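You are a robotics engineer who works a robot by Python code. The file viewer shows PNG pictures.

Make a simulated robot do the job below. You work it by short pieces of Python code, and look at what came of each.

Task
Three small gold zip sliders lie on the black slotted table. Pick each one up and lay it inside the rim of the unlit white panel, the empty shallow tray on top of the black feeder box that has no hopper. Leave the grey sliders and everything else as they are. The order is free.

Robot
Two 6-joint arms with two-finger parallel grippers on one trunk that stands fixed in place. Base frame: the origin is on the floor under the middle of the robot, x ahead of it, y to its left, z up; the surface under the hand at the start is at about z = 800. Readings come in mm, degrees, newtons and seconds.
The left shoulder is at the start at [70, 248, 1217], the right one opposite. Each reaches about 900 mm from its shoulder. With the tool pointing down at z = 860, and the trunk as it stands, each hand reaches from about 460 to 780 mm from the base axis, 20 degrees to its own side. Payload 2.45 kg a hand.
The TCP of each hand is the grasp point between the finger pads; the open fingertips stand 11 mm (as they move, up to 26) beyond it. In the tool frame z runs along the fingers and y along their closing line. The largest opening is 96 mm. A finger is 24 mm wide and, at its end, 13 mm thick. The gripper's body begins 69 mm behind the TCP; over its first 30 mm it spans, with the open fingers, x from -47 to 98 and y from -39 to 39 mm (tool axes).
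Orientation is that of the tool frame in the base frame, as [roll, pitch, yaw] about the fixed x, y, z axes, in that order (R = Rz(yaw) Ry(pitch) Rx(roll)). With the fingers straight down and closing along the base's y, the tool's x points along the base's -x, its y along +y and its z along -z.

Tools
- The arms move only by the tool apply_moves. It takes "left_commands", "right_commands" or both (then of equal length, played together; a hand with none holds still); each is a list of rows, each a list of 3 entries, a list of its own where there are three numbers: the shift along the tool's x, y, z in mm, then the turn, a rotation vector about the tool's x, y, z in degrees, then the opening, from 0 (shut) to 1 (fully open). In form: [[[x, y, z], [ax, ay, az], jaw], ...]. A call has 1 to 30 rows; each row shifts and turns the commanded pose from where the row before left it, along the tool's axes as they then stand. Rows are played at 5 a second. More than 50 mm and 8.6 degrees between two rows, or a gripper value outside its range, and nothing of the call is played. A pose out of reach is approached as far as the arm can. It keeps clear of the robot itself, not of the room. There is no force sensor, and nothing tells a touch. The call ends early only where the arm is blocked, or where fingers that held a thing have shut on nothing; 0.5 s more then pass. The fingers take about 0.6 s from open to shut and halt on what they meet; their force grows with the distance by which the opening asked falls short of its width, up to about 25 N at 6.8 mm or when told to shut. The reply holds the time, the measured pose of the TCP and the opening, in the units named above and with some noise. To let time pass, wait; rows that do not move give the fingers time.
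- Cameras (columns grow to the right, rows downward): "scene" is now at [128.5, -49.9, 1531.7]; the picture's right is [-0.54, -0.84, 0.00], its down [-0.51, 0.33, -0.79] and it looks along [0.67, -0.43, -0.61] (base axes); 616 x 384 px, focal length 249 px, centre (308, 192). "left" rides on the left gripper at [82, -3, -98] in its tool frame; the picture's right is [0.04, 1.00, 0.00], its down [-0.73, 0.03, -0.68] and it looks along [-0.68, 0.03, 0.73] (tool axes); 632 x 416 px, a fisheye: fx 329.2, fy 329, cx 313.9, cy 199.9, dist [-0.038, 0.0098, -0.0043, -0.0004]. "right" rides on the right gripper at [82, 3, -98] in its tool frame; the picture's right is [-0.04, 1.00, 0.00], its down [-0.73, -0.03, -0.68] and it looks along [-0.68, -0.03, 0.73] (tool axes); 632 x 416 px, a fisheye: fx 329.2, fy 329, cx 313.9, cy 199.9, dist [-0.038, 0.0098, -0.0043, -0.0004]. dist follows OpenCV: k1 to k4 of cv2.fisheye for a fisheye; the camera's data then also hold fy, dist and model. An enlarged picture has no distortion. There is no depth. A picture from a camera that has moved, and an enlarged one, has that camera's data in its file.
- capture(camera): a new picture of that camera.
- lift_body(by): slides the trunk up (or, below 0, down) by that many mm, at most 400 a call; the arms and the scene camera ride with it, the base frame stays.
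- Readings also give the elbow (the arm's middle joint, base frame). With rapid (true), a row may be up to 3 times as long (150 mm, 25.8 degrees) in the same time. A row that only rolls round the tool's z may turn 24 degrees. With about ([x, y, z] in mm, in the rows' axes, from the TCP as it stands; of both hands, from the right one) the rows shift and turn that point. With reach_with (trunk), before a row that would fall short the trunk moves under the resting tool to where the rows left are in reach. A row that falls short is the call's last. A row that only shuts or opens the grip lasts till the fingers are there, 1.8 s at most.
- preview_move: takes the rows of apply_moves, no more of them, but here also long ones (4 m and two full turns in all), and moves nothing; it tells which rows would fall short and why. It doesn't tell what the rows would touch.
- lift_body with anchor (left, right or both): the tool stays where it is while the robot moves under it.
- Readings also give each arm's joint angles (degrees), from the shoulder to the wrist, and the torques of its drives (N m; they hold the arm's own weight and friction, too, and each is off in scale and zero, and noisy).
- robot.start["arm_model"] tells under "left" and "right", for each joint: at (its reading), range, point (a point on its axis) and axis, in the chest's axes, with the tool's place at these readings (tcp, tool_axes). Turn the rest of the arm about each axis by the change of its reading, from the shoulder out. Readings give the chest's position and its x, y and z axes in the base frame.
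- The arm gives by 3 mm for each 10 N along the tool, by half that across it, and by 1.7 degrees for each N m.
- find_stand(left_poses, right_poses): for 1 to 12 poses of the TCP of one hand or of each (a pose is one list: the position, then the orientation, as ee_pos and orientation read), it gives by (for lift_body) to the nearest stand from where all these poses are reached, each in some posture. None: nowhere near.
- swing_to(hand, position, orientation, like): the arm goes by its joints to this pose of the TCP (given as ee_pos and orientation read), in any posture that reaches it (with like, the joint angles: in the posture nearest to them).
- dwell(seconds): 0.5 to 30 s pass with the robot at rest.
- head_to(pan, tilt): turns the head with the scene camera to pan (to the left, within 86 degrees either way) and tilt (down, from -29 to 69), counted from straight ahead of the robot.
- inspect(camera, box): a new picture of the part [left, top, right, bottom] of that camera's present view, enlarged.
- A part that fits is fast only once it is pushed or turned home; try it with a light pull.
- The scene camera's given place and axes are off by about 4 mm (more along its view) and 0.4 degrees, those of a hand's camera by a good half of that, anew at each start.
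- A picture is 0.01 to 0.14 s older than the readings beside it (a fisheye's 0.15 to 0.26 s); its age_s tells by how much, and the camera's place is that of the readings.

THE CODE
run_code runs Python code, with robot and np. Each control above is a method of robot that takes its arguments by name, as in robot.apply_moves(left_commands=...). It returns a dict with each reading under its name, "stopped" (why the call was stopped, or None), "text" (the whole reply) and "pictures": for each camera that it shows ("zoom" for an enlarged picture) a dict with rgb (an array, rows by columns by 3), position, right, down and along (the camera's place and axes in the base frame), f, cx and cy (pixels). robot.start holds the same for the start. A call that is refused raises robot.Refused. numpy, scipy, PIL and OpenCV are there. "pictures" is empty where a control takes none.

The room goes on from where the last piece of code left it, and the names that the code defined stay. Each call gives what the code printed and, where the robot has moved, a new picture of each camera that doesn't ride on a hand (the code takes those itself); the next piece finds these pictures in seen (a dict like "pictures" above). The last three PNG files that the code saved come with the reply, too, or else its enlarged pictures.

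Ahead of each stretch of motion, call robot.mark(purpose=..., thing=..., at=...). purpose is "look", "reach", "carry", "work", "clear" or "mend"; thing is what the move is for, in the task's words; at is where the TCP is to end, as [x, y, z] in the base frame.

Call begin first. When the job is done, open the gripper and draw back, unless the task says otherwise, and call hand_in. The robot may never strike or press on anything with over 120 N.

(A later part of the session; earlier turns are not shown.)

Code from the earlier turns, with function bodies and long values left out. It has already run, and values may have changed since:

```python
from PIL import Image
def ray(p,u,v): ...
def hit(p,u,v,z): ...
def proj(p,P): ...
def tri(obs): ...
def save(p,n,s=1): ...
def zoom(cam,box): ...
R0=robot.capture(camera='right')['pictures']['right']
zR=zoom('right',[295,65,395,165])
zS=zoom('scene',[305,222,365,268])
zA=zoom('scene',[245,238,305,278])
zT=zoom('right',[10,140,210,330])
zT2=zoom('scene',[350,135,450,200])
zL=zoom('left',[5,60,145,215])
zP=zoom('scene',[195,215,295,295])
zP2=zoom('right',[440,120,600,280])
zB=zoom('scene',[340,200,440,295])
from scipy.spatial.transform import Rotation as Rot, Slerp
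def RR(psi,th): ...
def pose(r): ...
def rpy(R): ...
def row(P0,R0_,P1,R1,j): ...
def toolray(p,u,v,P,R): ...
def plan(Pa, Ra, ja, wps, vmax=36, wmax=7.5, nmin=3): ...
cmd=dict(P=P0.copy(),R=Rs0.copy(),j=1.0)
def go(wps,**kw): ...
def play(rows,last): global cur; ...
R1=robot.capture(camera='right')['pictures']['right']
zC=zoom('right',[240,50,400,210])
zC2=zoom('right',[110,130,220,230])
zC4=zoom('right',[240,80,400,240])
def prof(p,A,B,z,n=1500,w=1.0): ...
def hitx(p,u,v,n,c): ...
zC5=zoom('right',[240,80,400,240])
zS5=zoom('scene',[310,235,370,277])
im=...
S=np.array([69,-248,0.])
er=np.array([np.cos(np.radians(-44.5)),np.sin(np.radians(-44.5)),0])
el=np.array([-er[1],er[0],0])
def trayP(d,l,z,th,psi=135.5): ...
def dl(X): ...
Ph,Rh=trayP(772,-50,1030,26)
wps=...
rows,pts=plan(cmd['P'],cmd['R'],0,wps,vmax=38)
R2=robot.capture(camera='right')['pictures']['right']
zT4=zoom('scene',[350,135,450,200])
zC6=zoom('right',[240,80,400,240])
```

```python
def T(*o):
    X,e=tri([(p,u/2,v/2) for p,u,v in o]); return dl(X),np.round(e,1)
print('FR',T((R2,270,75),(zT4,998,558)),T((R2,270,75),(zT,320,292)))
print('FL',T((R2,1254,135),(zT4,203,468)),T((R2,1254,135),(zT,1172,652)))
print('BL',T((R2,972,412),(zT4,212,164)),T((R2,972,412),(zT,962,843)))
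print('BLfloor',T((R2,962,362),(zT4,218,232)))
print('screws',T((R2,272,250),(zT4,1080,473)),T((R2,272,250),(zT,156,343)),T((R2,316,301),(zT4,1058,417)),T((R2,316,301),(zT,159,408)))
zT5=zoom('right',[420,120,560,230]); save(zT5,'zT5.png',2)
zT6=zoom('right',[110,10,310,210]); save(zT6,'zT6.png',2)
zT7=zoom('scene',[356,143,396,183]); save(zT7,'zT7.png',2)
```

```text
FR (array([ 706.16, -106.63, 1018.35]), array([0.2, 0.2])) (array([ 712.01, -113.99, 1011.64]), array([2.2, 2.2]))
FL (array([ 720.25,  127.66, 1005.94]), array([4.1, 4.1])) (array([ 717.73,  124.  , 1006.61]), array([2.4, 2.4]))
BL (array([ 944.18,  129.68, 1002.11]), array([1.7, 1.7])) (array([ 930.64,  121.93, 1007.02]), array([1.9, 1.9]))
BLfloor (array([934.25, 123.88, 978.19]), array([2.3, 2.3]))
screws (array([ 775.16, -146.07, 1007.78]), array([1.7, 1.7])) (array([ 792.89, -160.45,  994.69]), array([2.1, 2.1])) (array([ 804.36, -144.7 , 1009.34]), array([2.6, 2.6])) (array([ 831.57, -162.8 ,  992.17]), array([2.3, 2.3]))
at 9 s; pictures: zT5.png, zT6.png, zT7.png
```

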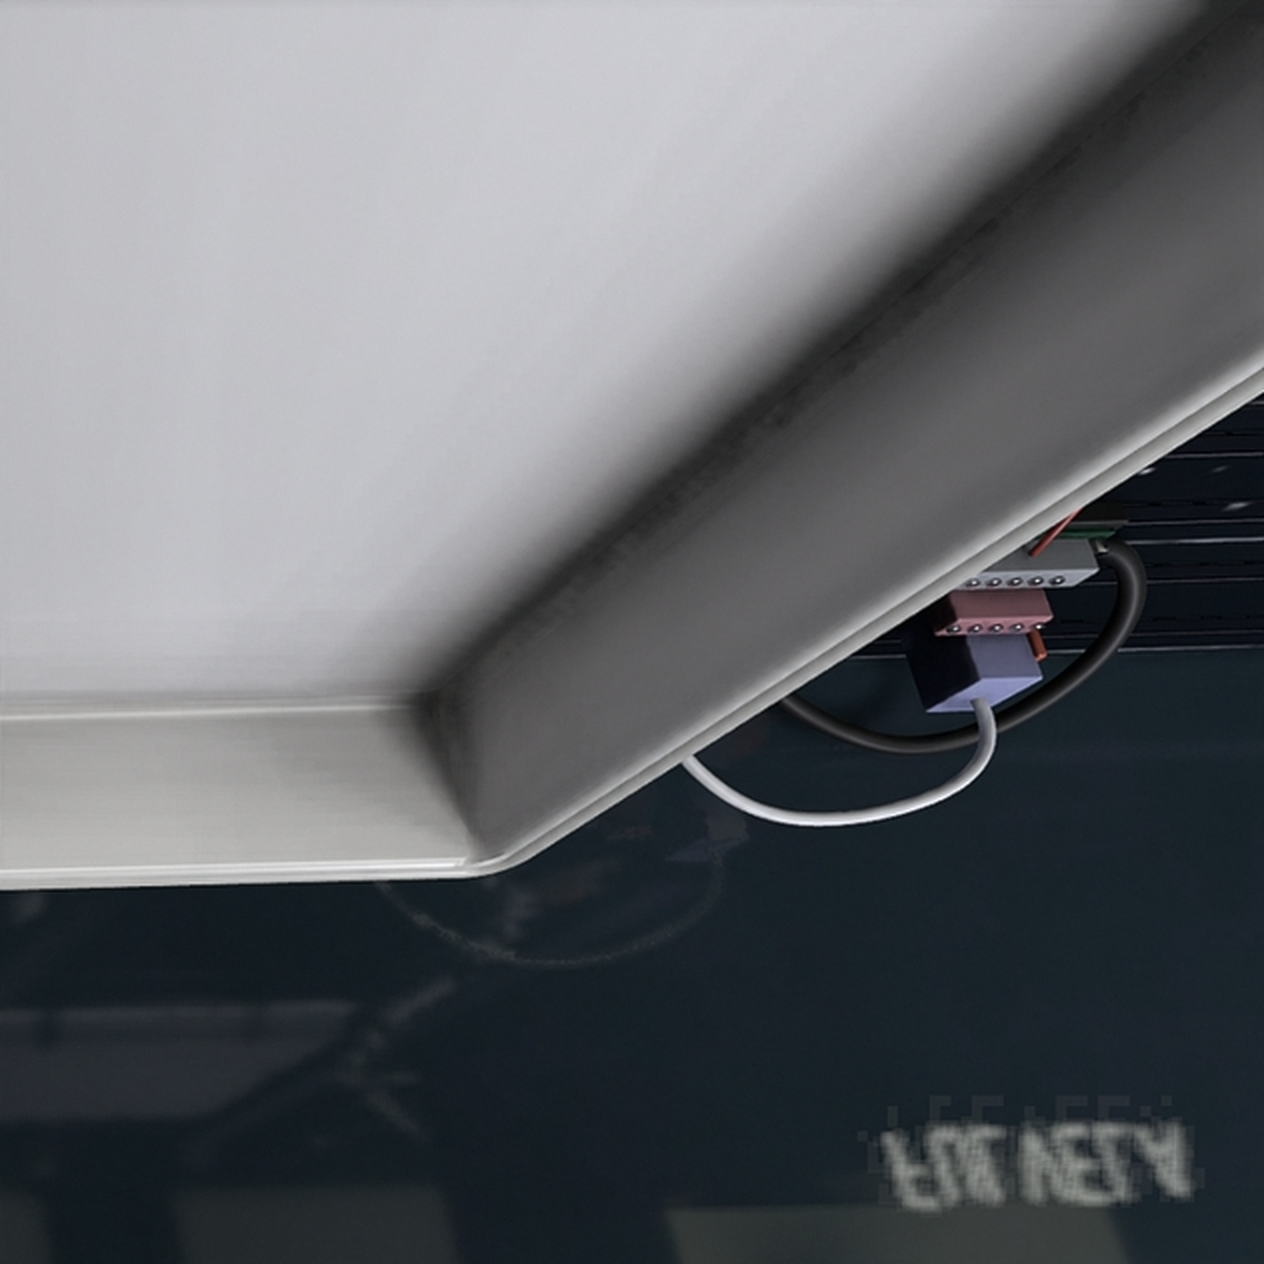

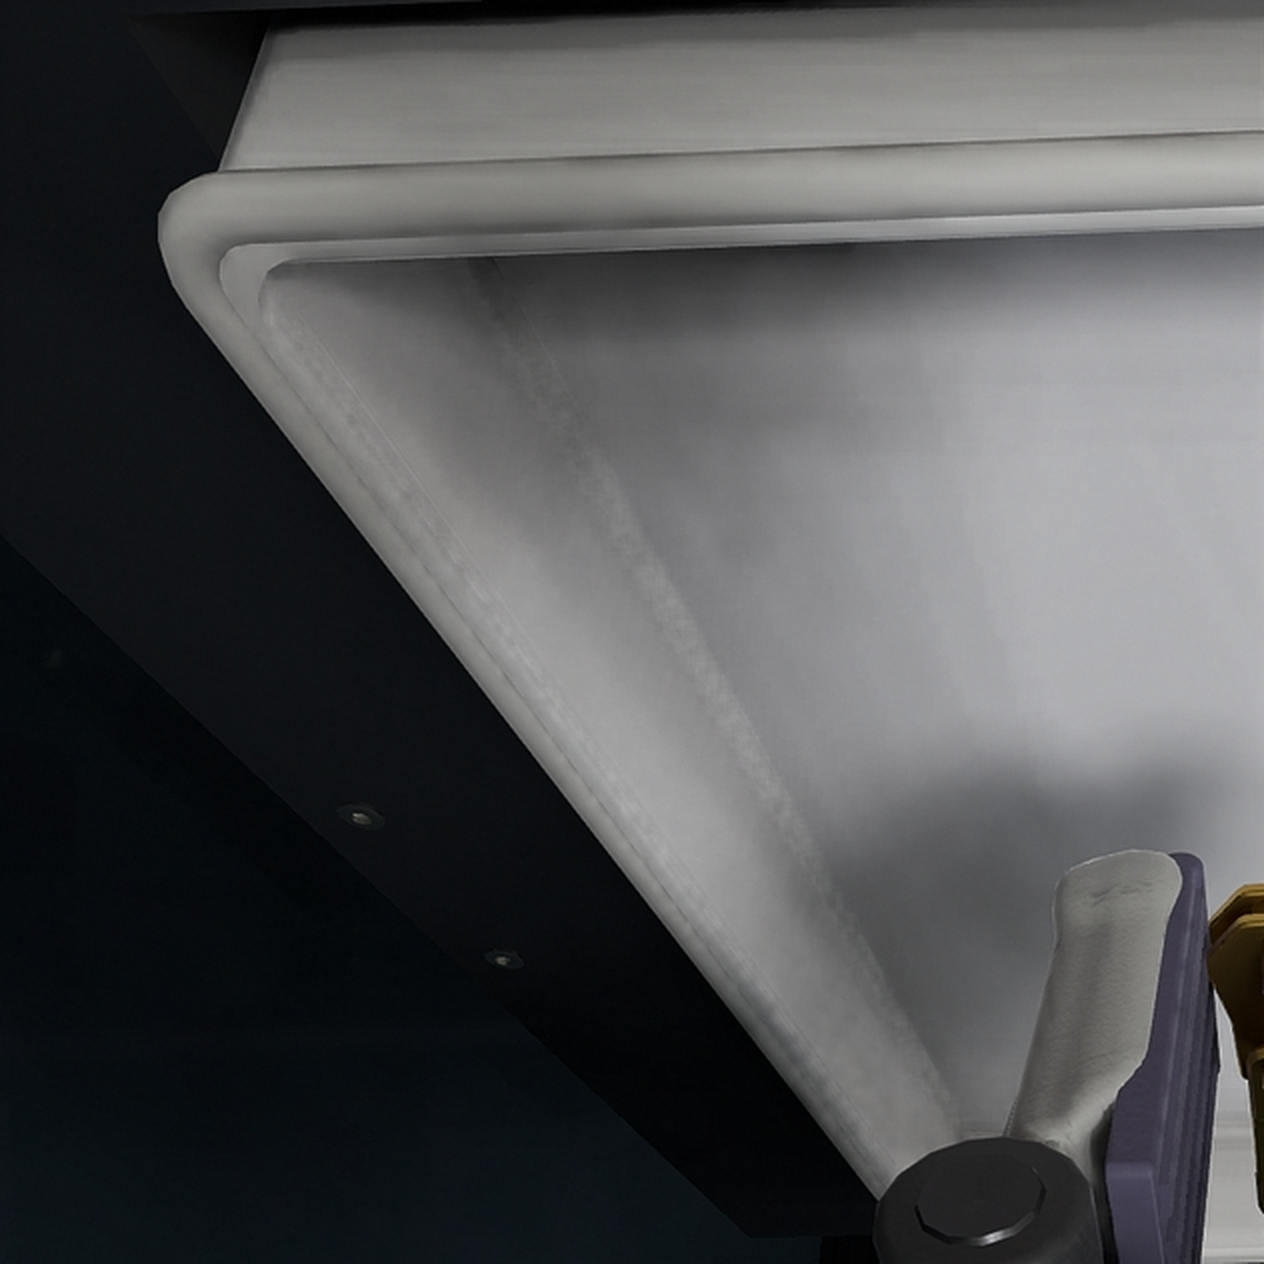

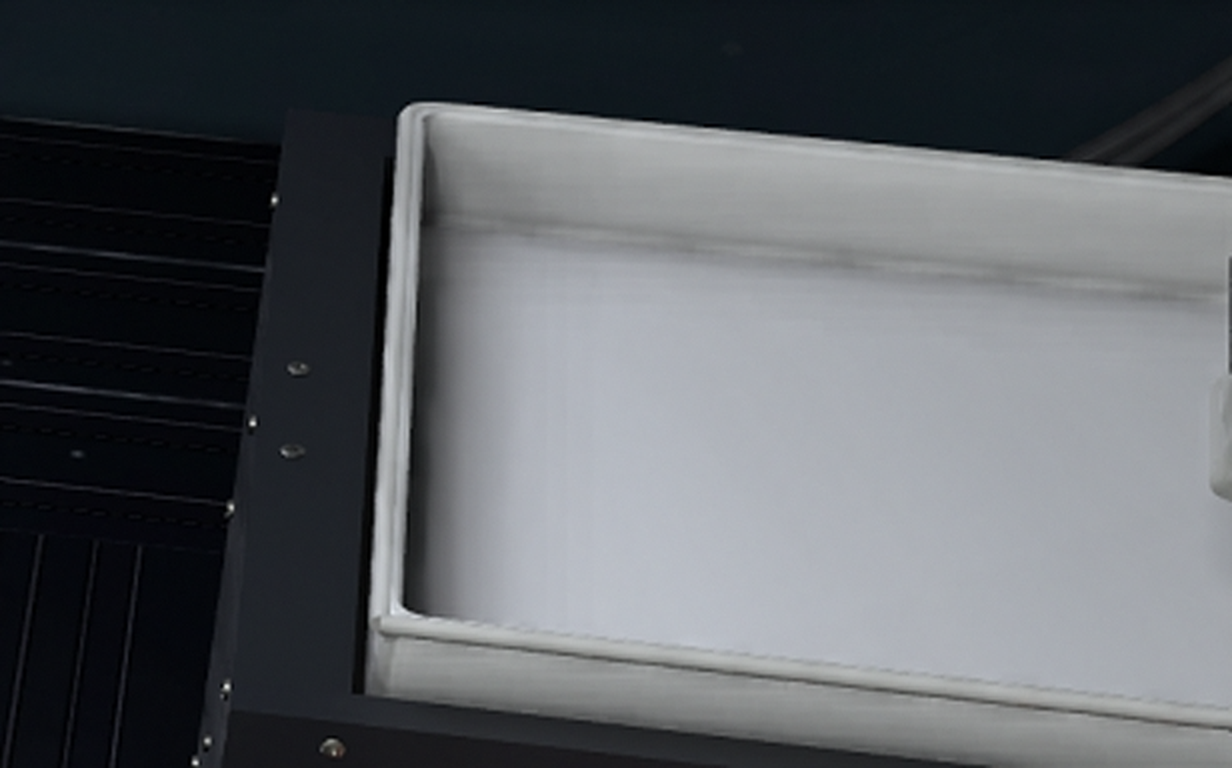

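```python
from scipy.optimize import least_squares
views={'S0':('S',[zS,zA,zT2,zP,zB]),'S3':('S',[zT4,zT7]),'R0':('R',[zR,zT,zP2,R0]),'R1':('R',[zC,zC2,R1]),'R1b':('R',[zC4]),'R1c':('R',[zC5]),'R2':('R',[R2,zT5,zT6]),'L0':('L',[zL])}
vid={id(p):k for k,(c_,ps) in views.items() for p in ps}
pts_={ # name:(plane, obs at 2x)
's1':('t',[(zR,381,102),(zS,854,618),(R1,574,64)]),
's2':('t',[(zR,864,208),(zS,606,690),(zC,823,572),(zC4,832,660)]),
's3':('t',[(zR,175,743),(zS,717,324)]),
's4':('t',[(zR,1016,1197),(zS,112,320),(zL,203,557)]),
's5':('t',[(zC,955,320),(zC5,1030,433),(zR,812,36)]),
'th2':('t',[(zL,477,384),(zA,674,655),(zP2,192,280)]),
'th':(None,[(zL,604,440),(zA,477,665),(zP2,266,321)]),
'thb':(None,[(zL,234,134),(zP,1075,661),(zP2,200,85)]),
'nut':(None,[(zR,232,1165),(zS,536,146),(zC2,331,642)]),
'pl1':(None,[(zC,550,648),(zR,745,373),(zC4,523,759)]),
'pl2':(None,[(zC,655,644),(zR,789,324),(zC4,646,755)]),
'scrb':(None,[(zP2,402,420),(zP,658,527),(zL,778,555)]),
'railtop':(None,[(zP2,932,962),(zP,335,128),(zL,553,1000)]),
'scrt':(None,[(zP2,572,748),(zP,521,241)]),
'FR':('r',[(zT6,268,270),(zT4,998,558),(zT,320,292)]),
'FL':('r',[(R2,1252,135),(zT7,404,608),(zT,1172,652)]),
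'BL':('r',[(zT5,482,862),(zT7,426,117),(zT,961,838)]),
'BR':('r',[(zT,290,634),(zT2,888,232)]),
'sc1':(None,[(zT,242,129),(zT2,1093,664),(zT4,1095,664)]),
'sc6':(None,[(zT,833,406),(zT4,615,608)]),
'sc7':(None,[(zT,1228,593),(zT4,157,554),(zT2,157,555)]),
'sc2':('b',[(zT,156,343),(zT2,1079,473),(zT6,361,816),(zT4,1080,473)]),
'sc3':('b',[(zT,159,408),(zT2,1057,418),(zT6,504,959),(zT4,1058,417)]),
'sc4':('b',[(zT,1138,722),(zT2,132,373),(zT4,132,372)]),
'btn':(None,[(zT,985,222),(zB,647,73)]),
'BLf':('f',[(zT5,425,700),(zT7,432,222)]),
'BRf':('f',[(zT,362,585),(zT2,865,290)]),
'knk':(None,[(R2,751,391),(zT4,738,318)]),
'knk0':(None,[(zT,893,560),(zT2,735,500)]),
'knk1':(None,[(R0,1024,452),(zT2,323,703)]),
}
vk=list(views); pk=list(pts_); ck=['S','R','L']; plk=['t','r','b','f']
def corr(p,m,nz=np.zeros(6)):
    B=np.column_stack([p['right'],p['down'],p['along']]); q=dict(p)
    q['position']=np.array(p['position'])+B@m[:3]+nz[:3]
    B2=B@Rot.from_rotvec(m[3:]+nz[3:],degrees=True).as_matrix()
    q['right'],q['down'],q['along']=B2.T; return q
def unpack(x):
    return x[:18].reshape(3,6),x[18:18+6*len(vk)].reshape(-1,6),x[18+6*len(vk):22+6*len(vk)],x[22+6*len(vk):].reshape(-1,3)
def res(x,show=False):
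    M,N,Z,X=unpack(x); out=[M[0]/[3,3,6,.35,.35,.35],M[1]/[2,2,3.5,.22,.22,.22],M[2]/[2,2,3.5,.22,.22,.22]]
    for i,k in enumerate(vk): out.append(N[i]/([.7,.7,.7,.05,.05,.05] if k[0]=='S' else [1.2,1.2,1.2,.1,.1,.1]))
    for j,k in enumerate(pk):
        pl,ob=pts_[k]
        if pl: out.append([(X[j,2]-Z[plk.index(pl)])/.4])
        for p,u,v in ob:
            vv=vid[id(p)]; q=corr(p,M[ck.index(views[vv][0])],N[vk.index(vv)])
            e=(proj(q,X[j])-[u/2,v/2])/(2.0 if pl in('r','f') else 0.8); out.append(e)
            if show and np.abs(e).max()>1.8: print(k,vv,e)
    return np.concatenate(out)
x0=np.concatenate([np.zeros(18+6*len(vk)),[800,1008,992,978],np.concatenate([tri([(p,u/2,v/2) for p,u,v in pts_[k][1]])[0] for k in pk])])
sol=least_squares(res,x0,loss='soft_l1',f_scale=2,max_nfev=40); M,N,Z,X=unpack(sol.x); res(sol.x,True)
sd=np.sqrt(np.diag(np.linalg.inv(sol.jac.T@sol.jac)))
print(M,N,Z,unpack(sd)[2],unpack(sd)[0],sep='\n')
for k in ['FR','FL','BL','BR','BLf','BRf']: print(k,dl(X[pk.index(k)]))
```

```text
s2 R1b [ 2.79 -0.73]
knk0 S0 [-0.23  4.89]
[[-4.82  1.77  0.69 -0.16  0.51  0.05]
 [ 0.23  0.69  3.08  0.13  0.03 -0.02]
 [-0.35 -0.95 -0.74 -0.01  0.2   0.07]]
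[[ 0.04  0.18  0.04  0.    0.01  0.01]
 [ 0.03  0.02 -0.12 -0.01  0.   -0.01]
 [-0.62  0.83 -0.99  0.01 -0.02 -0.06]
 [ 1.59  0.6  -2.28 -0.01 -0.04  0.03]
 [-1.86 -0.78  4.99  0.01  0.03  0.01]
 [ 0.39 -0.29 -0.05 -0.   -0.01 -0.  ]
 [ 0.47 -0.83  0.91  0.02  0.04  0.01]
 [-0.3  -0.14 -0.16 -0.    0.04  0.01]]
[ 798.78 1004.08  988.85  978.66]
[2.47 2.44 2.61 2.71]
[[2.39 1.92 2.39 0.12 0.15 0.13]
 [1.17 1.46 1.75 0.13 0.14 0.12]
 [1.85 1.7  2.35 0.17 0.16 0.15]]
FR [ 720.06 -116.49 1004.08]
FL [ 721.47  124.96 1004.1 ]
BL [ 932.54  122.49 1004.06]
BR [ 930.89 -119.7  1004.07]
BLf [928.85 117.49 978.67]
BRf [ 931.98 -117.4   978.66]
at 9 s; pictures: none, as the robot has not moved
```

```python
Pp,Rp=trayP(764,-50,982.5,21.5)
robot.mark(purpose='carry',thing='first gold zip slider, to the unlit white panel',at=Pp.round().tolist())
r=go([(Pp,Rp,0)],vmax=15)
zC7=zoom('right',[215,60,415,260]); save(zC7,'zC7.png',2); print(zC7['position'],Pp+Rp@[82,3,-98])
zT8=zoom('scene',[385,150,445,195]); save(zT8,'zT8.png',2)
```

```text
stopped None t 10.6 pos [575.2, -811.8, 1009.5] ori [-179.9, 21.8, 135.8] want [ 572.08 -812.48 1006.69] [-180.    21.5  135.5] grip 14.1
[111.8, 51.1, 0.0, 33.8, -18.4, -49.3, 1.4] [17.1, -11.09, 0.73, -10.0, -0.22, 0.48, -0.34] [4.0, -2.4, 1215.6] []
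[ 496.2 -730.8 1068.6] [ 494.15 -731.69 1067.82]
at 11 s; pictures: scene, zC7.png, zT8.png
```

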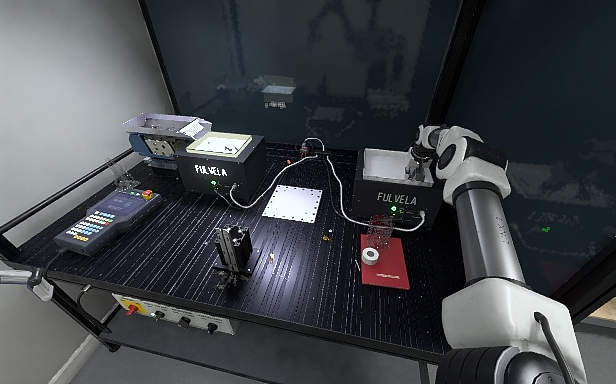

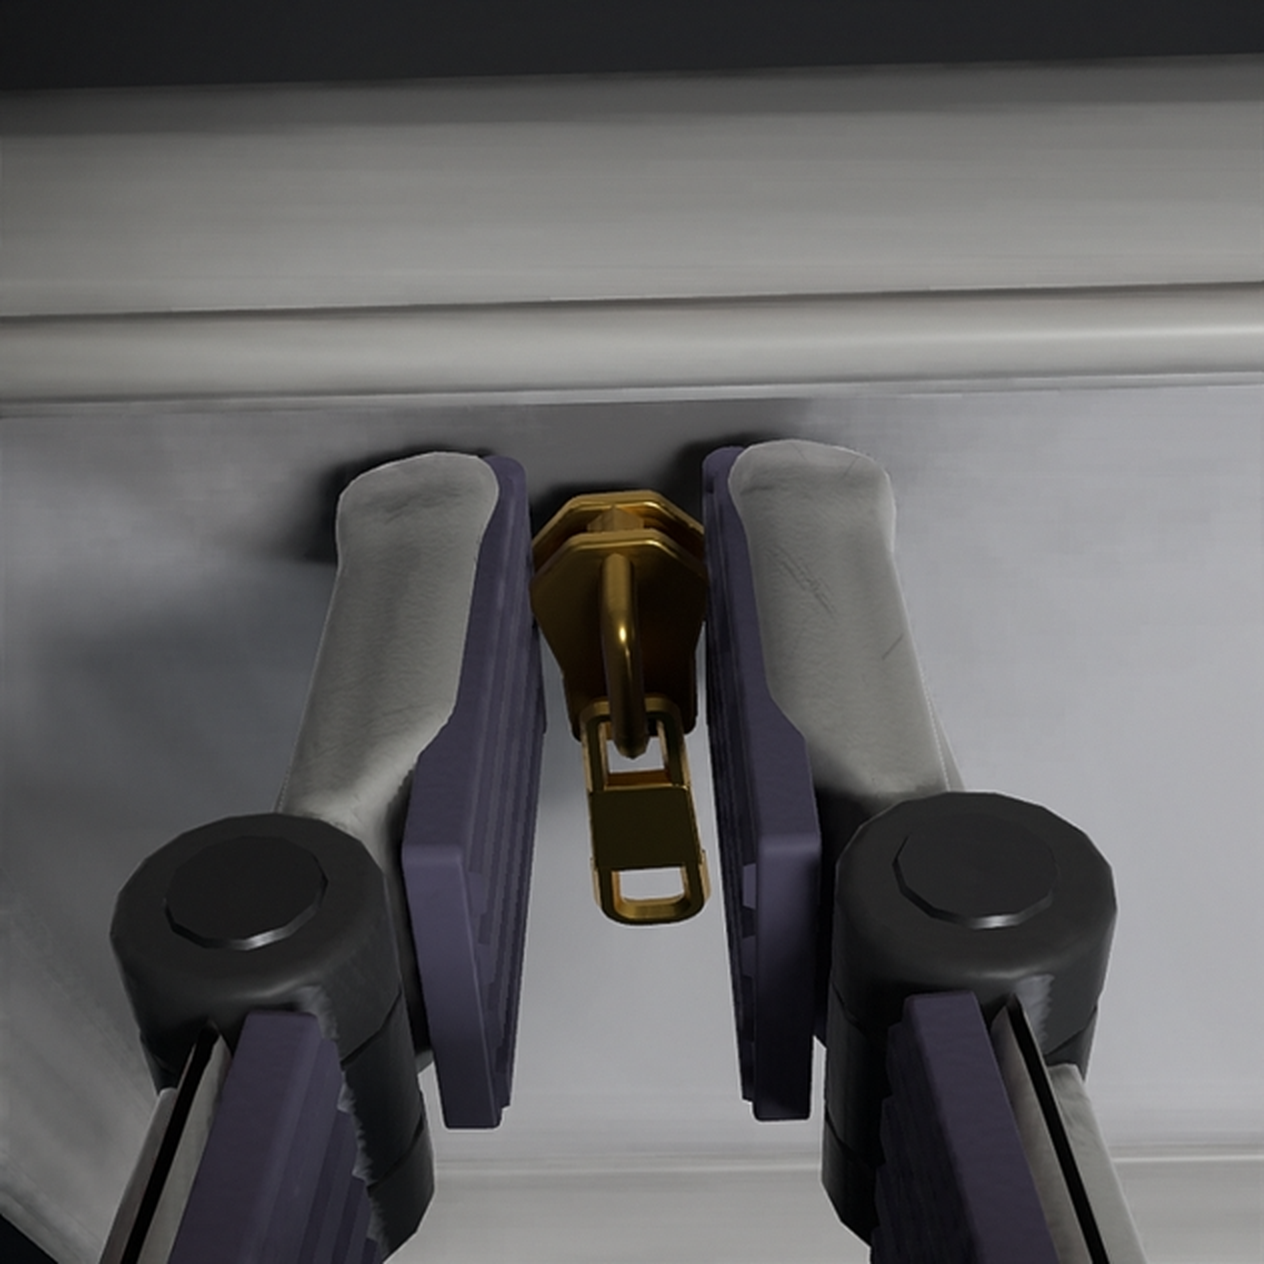

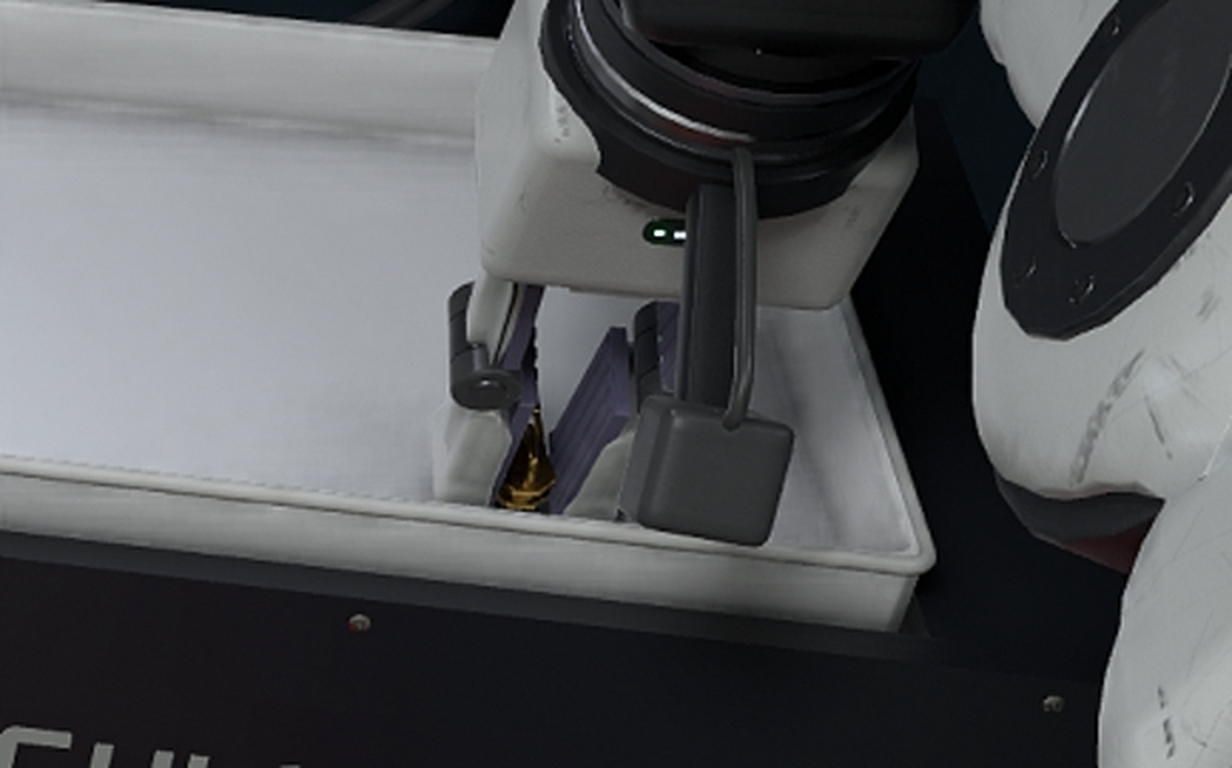

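```python
Pu,Ru=trayP(750,-45,1040,21.5)
robot.mark(purpose='clear',thing='first gold zip slider',at=Pu.round().tolist())
rows,pts=plan(cmd['P'],cmd['R'],.3,[(Pu,Ru,.3)],vmax=24)
r=play([[[0,0,0],[0,0,0],.3]]+rows,(Pu,Ru,.3))
R3=robot.capture(camera='right')['pictures']['right']; save(R3,'R3.png',2); print(R3['position'],Pu+Ru@[82,3,-98])
def cR(p): 
    v=vid.get(id(p)); return corr(p,M[1],N[vk.index(v)] if v else np.zeros(6))
def cS(p): return corr(p,M[0])
print('C',[hit(cR(zR),u/2,v/2,805) for u,v in [(621,289),(712,205)]])
Bs=np.array([hit(cR(zR),u/2,v/2,805) for u,v in [(478,1089),(570,1058)]]); Bt=hit(cR(zR),412/2,853/2,801); Bc=Bs.mean(0)
print('B',Bs,Bc,Bt,np.degrees(np.arctan2(*(Bt-Bc)[1::-1])))
As=np.array([hit(cS(zA),u/2,v/2,805) for u,v in [(526,318),(598,321)]]); At=hit(cS(zA),548/2,490/2,801); Ac=As.mean(0)
print('A',As,Ac,At,np.degrees(np.arctan2(*(At-Ac)[1::-1])))
```

```text
stopped None t 12.2 pos [567.1, -799.4, 1065.2] ori [-179.9, 21.8, 135.8] want [ 565.6  -799.1  1064.19] [-180.    21.5  135.5] grip 29.0
[125.8, 52.5, 0.0, 43.0, -32.4, -51.3, 8.5] [15.6, -16.99, 0.96, -8.72, -0.23, 0.43, -0.37] [4.1, -2.4, 1215.6] []
[ 488.6 -717.6 1126.4] [ 487.67 -718.31 1125.32]
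C [array([ 534.32, -452.28,  805.  ]), array([ 524.93, -442.11,  805.  ])]
B [[ 644.98 -468.67  805.  ]
 [ 640.44 -456.17  805.  ]] [ 642.71 -462.42  805.  ] [ 610.3  -477.26  801.  ] -155.3956454844257
A [[ 681.15 -251.02  805.  ]
 [ 673.17 -261.97  805.  ]] [ 677.16 -256.5   805.  ] [ 647.2  -238.09  801.  ] 148.43110030522374
at 12 s; pictures: scene, R3.png
```

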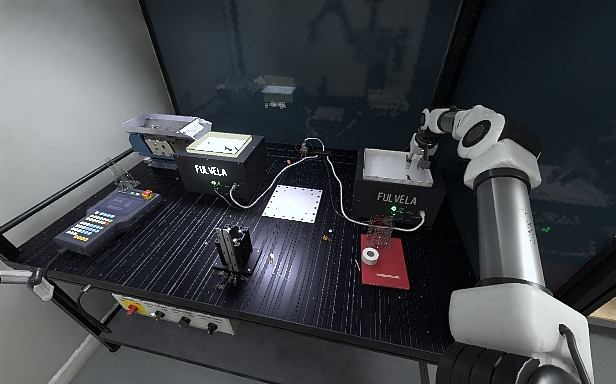

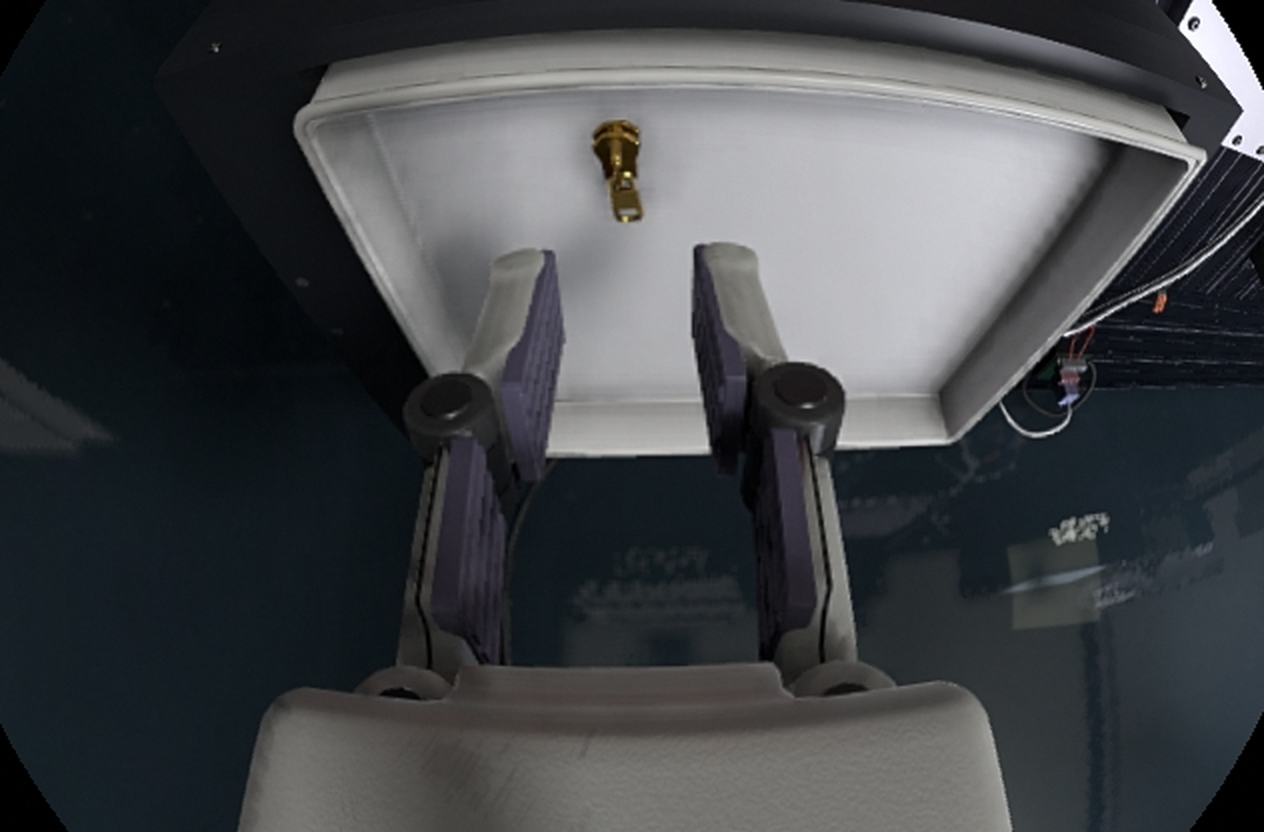

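```python
cmd['P']=cmd['P']+np.array([1.8,.5,1.0])
def pickP(c,psi,th,z):
    R=RR(psi,th); hh=np.array([np.cos(np.radians(psi)),np.sin(np.radians(psi)),0])
    return np.array([c[0],c[1],z])-5*hh-26*R[:,2],R
Pb,Rb=pickP(Bc,203.5,15,803.5)
robot.mark(purpose='reach',thing='second gold zip slider',at=Pb.round().tolist())
r=go([(np.array([582,-660,1055.]),RR(165,19),.3),(np.array([625,-495,955.]),RR(196,16),.3),(Pb+[0,0,28],Rb,.3)],vmax=38)
R4=robot.capture(camera='right')['pictures']['right']; save(R4,'R4.png',2); print(R4['position'],cmd['P']+Rb@[82,3,-98])
zB1=zoom('right',[240,40,400,200]); save(zB1,'zB1.png',2)
```

```text
stopped None t 16.0 pos [640.5, -466.4, 856.8] ori [-179.7, 14.9, -156.4] want [ 641.13 -463.11  856.61] [-180.    15.  -156.5] grip 29.0
[109.4, 28.5, 0.0, 73.3, 5.8, -24.2, -56.6] [20.33, -5.33, 0.99, -6.68, -0.16, 0.13, -0.28] [6.0, -1.4, 1217.4] []
[ 543.7 -504.1  929.9] [ 544.03 -502.06  930.05]
at 16 s; pictures: scene, R4.png, zB1.png
```

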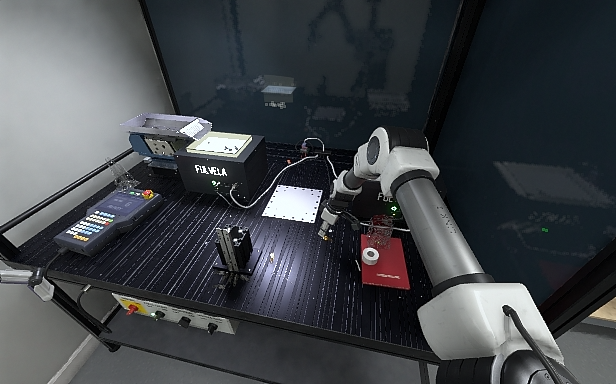

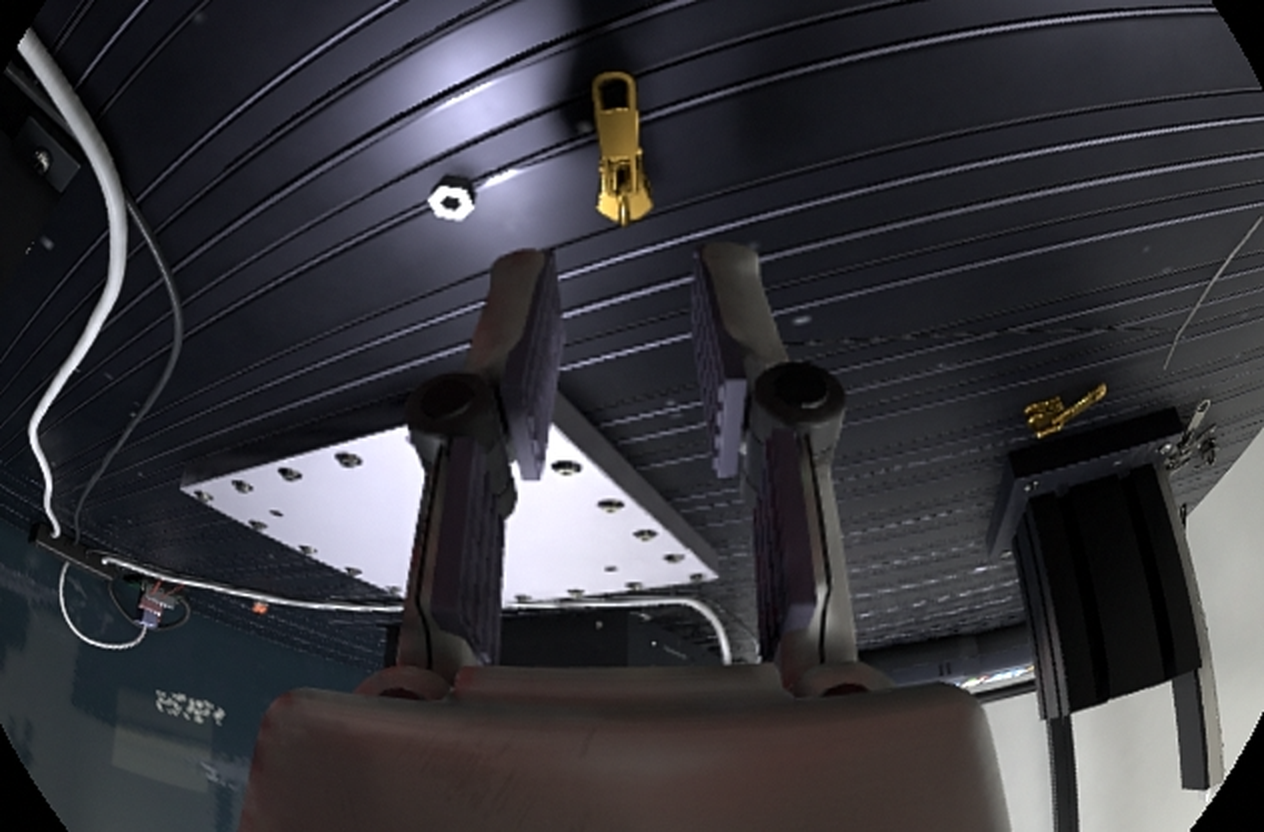

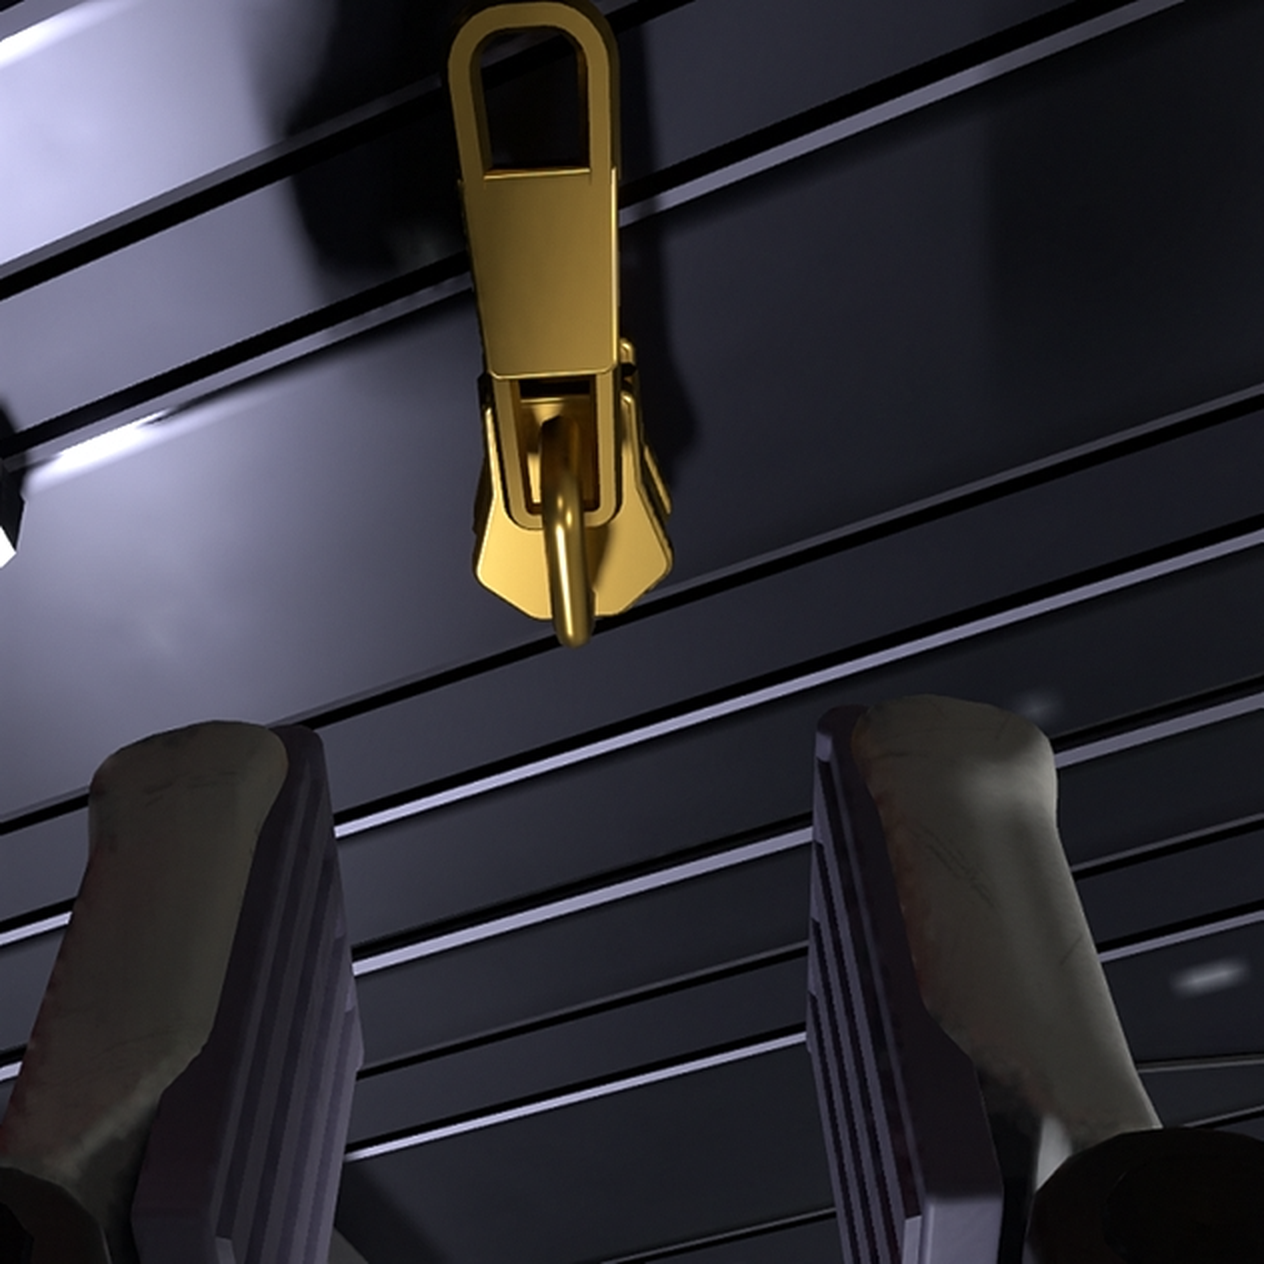

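```python
Bc0=np.column_stack([zC5['right'],zC5['down'],zC5['along']]); Rtc=RR(225,0).T@Bc0
def intool(p,a,b,W=14.0):
    B=np.column_stack([p['right'],p['down'],p['along']])
    d1=Rtc@B.T@ray(p,a[0]/2,a[1]/2); d2=Rtc@B.T@ray(p,b[0]/2,b[1]/2)
    s=W/np.linalg.norm(d1-d2); return np.array([82,3,-98])+Rtc@M[1][:3]+s*(d1+d2)/2,s
ref,s_=intool(zC5,(459,565),(694,551)); print('C held',ref,s_)
print('C before',intool(zC4,(444,507),(678,497)),'C hover',intool(zC,(490,416),(682,408)))
nb,s_=intool(zB1,(473,569),(674,560)); print('B',nb,s_, 'world',cmd['P']+Rb@nb)
print([hit(corr(zB1,M[1]),u/2,v/2,805) for u,v in [(473,569),(674,560)]],hit(corr(zB1,M[1]),533/2,3/2,802))
print([hit(corr(zC5,M[1]),u/2,v/2,805) for u,v in [(459,565),(694,551)]])
print('nut',tri([(corr(R4,M[1]),451/2,203/2),(cR(zR),116,1165/2)]),X[pk.index('nut')])
```

```text
C held [-0.39 -0.21 25.22] 145.5125201378288
C before (array([ 1.67, -1.05, 28.15]), np.float64(146.86792440337024)) C hover (array([ 5.65,  0.77, 67.28]), np.float64(179.51464628863184))
B [ 6.77 -0.13 54.28] 167.28850123164798 world [ 648.06 -460.24  802.43]
[array([ 648.26, -470.25,  805.  ]), array([ 642.61, -457.79,  805.  ])] [ 612.16 -479.31  802.  ]
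[array([ 534.44, -451.76,  805.  ]), array([ 524.56, -442.44,  805.  ])]
nut (array([ 649.99, -503.95,  814.15]), [1.3372031965426512, 1.3372031965428]) [ 656.66 -502.89  804.47]
at 16 s; pictures: none, as the robot has not moved
```

```python
hb=np.array([np.cos(np.radians(203.5)),np.sin(np.radians(203.5)),0])
Pg=Pb-3*hb+[0,0,-.3]
robot.mark(purpose='reach',thing='second gold zip slider',at=Pg.round().tolist())
rows,pts=plan(cmd['P'],cmd['R'],.3,[(Pg,Rb,.3)],vmax=11)
r=play(rows+[[[0,0,0],[0,0,0],0.]],(Pg,Rb,0.))
zB2=zoom('right',[240,60,400,220]); save(zB2,'zB2.png',2); print(zB2['position'],cmd['P']+Rb@[82,3,-98])
zS6=zoom('scene',[305,218,355,252]); save(zS6,'zS6.png',2)
```

```text
stopped None t 17.6 pos [643.7, -462.8, 828.7] ori [-179.8, 14.9, -156.4] want [ 643.88 -461.91  828.31] [-180.    15.  -156.5] grip 14.1
[104.8, 27.1, 0.0, 69.9, 11.6, -23.9, -60.7] [20.83, -3.84, 0.96, -6.09, -0.26, -0.03, -0.25] [5.9, -1.2, 1217.5] []
[ 547.2 -500.1  901. ] [ 546.78 -500.86  901.75]
at 18 s; pictures: scene, zB2.png, zS6.png
```

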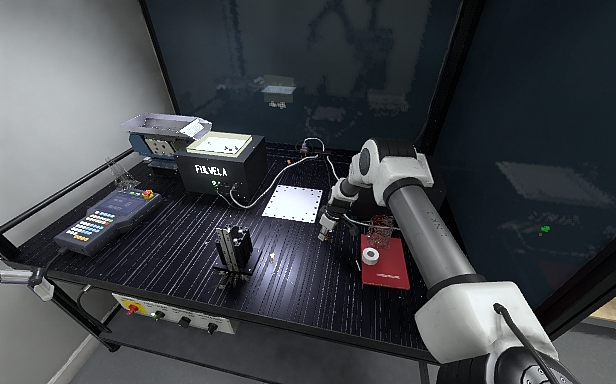

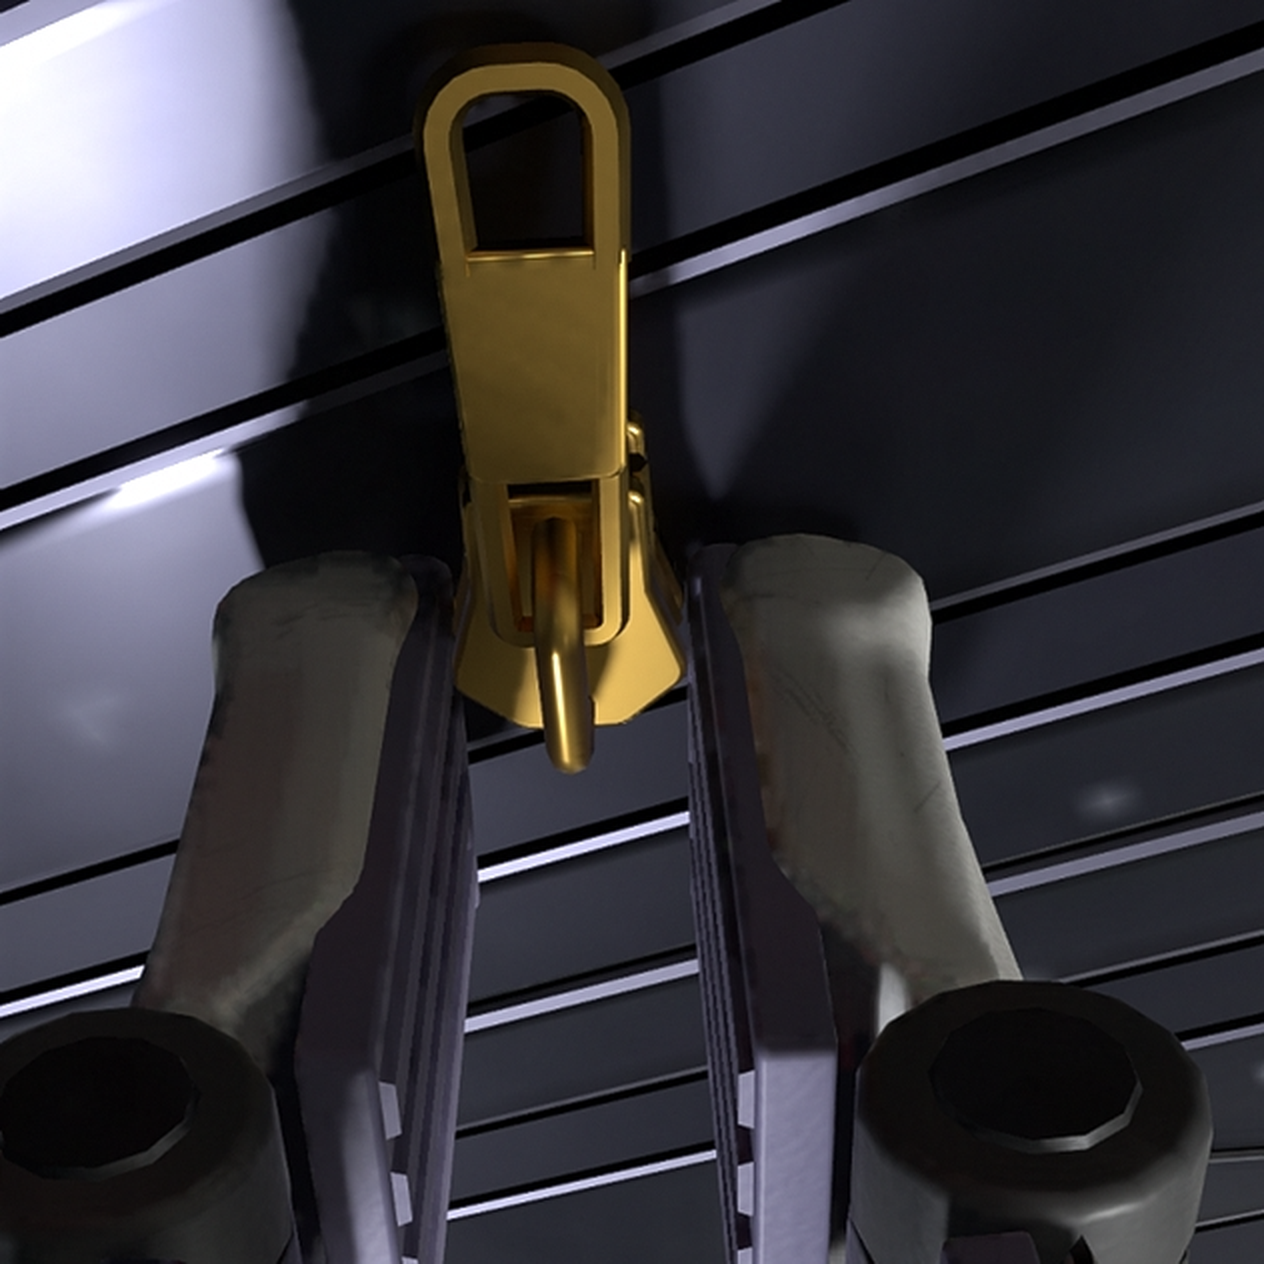

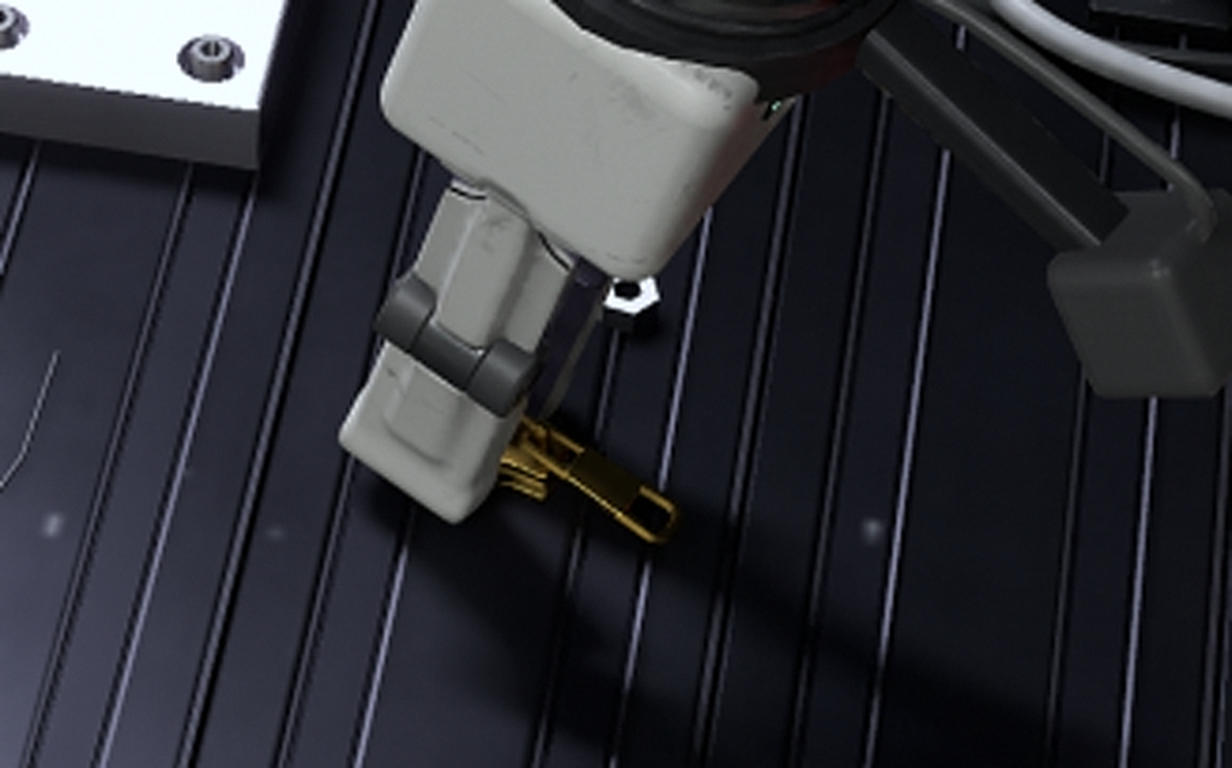

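```python
Pp,Rp=trayP(787,2,989,27)
wps=[(Pg+[-6,-6,70],RR(200,15.5),0),(np.array([612,-560,1020.]),RR(172,20),0),(trayP(700,20,1052,25,143)[0],RR(143,25),0),(trayP(776,3,1036,27)[0],Rp,0),(Pp+[0,0,5],Rp,0)]
rows,pts=plan(cmd['P'],cmd['R'],0,wps,vmax=36)
rows.append(row(Pp+[0,0,5],Rp,Pp,Rp,0))
def trace(rows,pt):
    P,R=cmd['P'].copy(),cmd['R'].copy(); o=[]
    for t,w,j in rows:
        P=P+R@t; R=R@Rot.from_rotvec(w,degrees=True).as_matrix(); o.append(P+R@pt)
    return np.array(o)
tab=Rb.T@(np.array([612,-478,800])-Pg); tr=trace(rows,tab); D=np.array([dl(p_) for p_ in tr]); print(np.hstack([tr[:,:2],D]))
assert all(z>1018 for d,l,z in D if 640<d<735)
robot.mark(purpose='carry',thing='second gold zip slider, to the unlit white panel',at=Pp.round().tolist())
r=play(rows,(Pp,Rp,0))
zB3=zoom('right',[175,20,435,280]); save(zB3,'zB3.png',2); print(zB3['position'],Pp+Rp@[82,3,-98])
zT9=zoom('scene',[360,140,440,195]); save(zT9,'zT9.png',2)
```

```text
[[ 610.96 -477.9   547.69  215.88  814.46]
 [ 608.12 -479.48  546.77  212.77  845.85]
 [ 603.27 -483.37  546.04  206.6   882.17]
 [ 596.84 -496.24  550.48  192.91  917.47]
 [ 589.78 -518.12  560.78  172.36  950.44]
 [ 582.66 -543.82  573.71  149.04  977.64]
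 [ 575.43 -569.81  586.78  125.43  996.92]
 [ 565.66 -601.41  601.95   96.04 1014.27]
 [ 555.76 -636.79  619.69   63.87 1029.02]
 [ 549.   -672.63  639.99   33.57 1038.83]
 [ 548.95 -706.06  663.39    9.69 1041.31]
 [ 573.7  -742.81  706.8     0.83 1034.81]
 [ 595.66 -764.6   737.73    0.67 1020.67]
 [ 600.42 -770.36  745.17   -0.1   995.24]
 [ 601.21 -771.06  746.21   -0.04  982.06]
 [ 601.21 -771.06  746.21   -0.04  977.06]]
stopped stopped in row 6 (right hand): the held thing left the tool; the commanded pose is now the measured one t 19.3 pos [623.2, -522.4, 986.2] ori [-179.8, 18.2, -178.1] want [ 623.31 -789.92 1012.17] [-180.    27.   135.5] grip 0.0
[130.3, 38.2, 0.0, 83.1, -29.1, -27.6, -11.6] [18.91, -10.88, 0.68, -6.66, -0.16, 0.54, -0.23] [6.4, -1.3, 1217.4] []
[ 516.  -522.1 1053.2] [ 541.57 -705.38 1062.26]
at 19 s; pictures: scene, zB3.png, zT9.png
```

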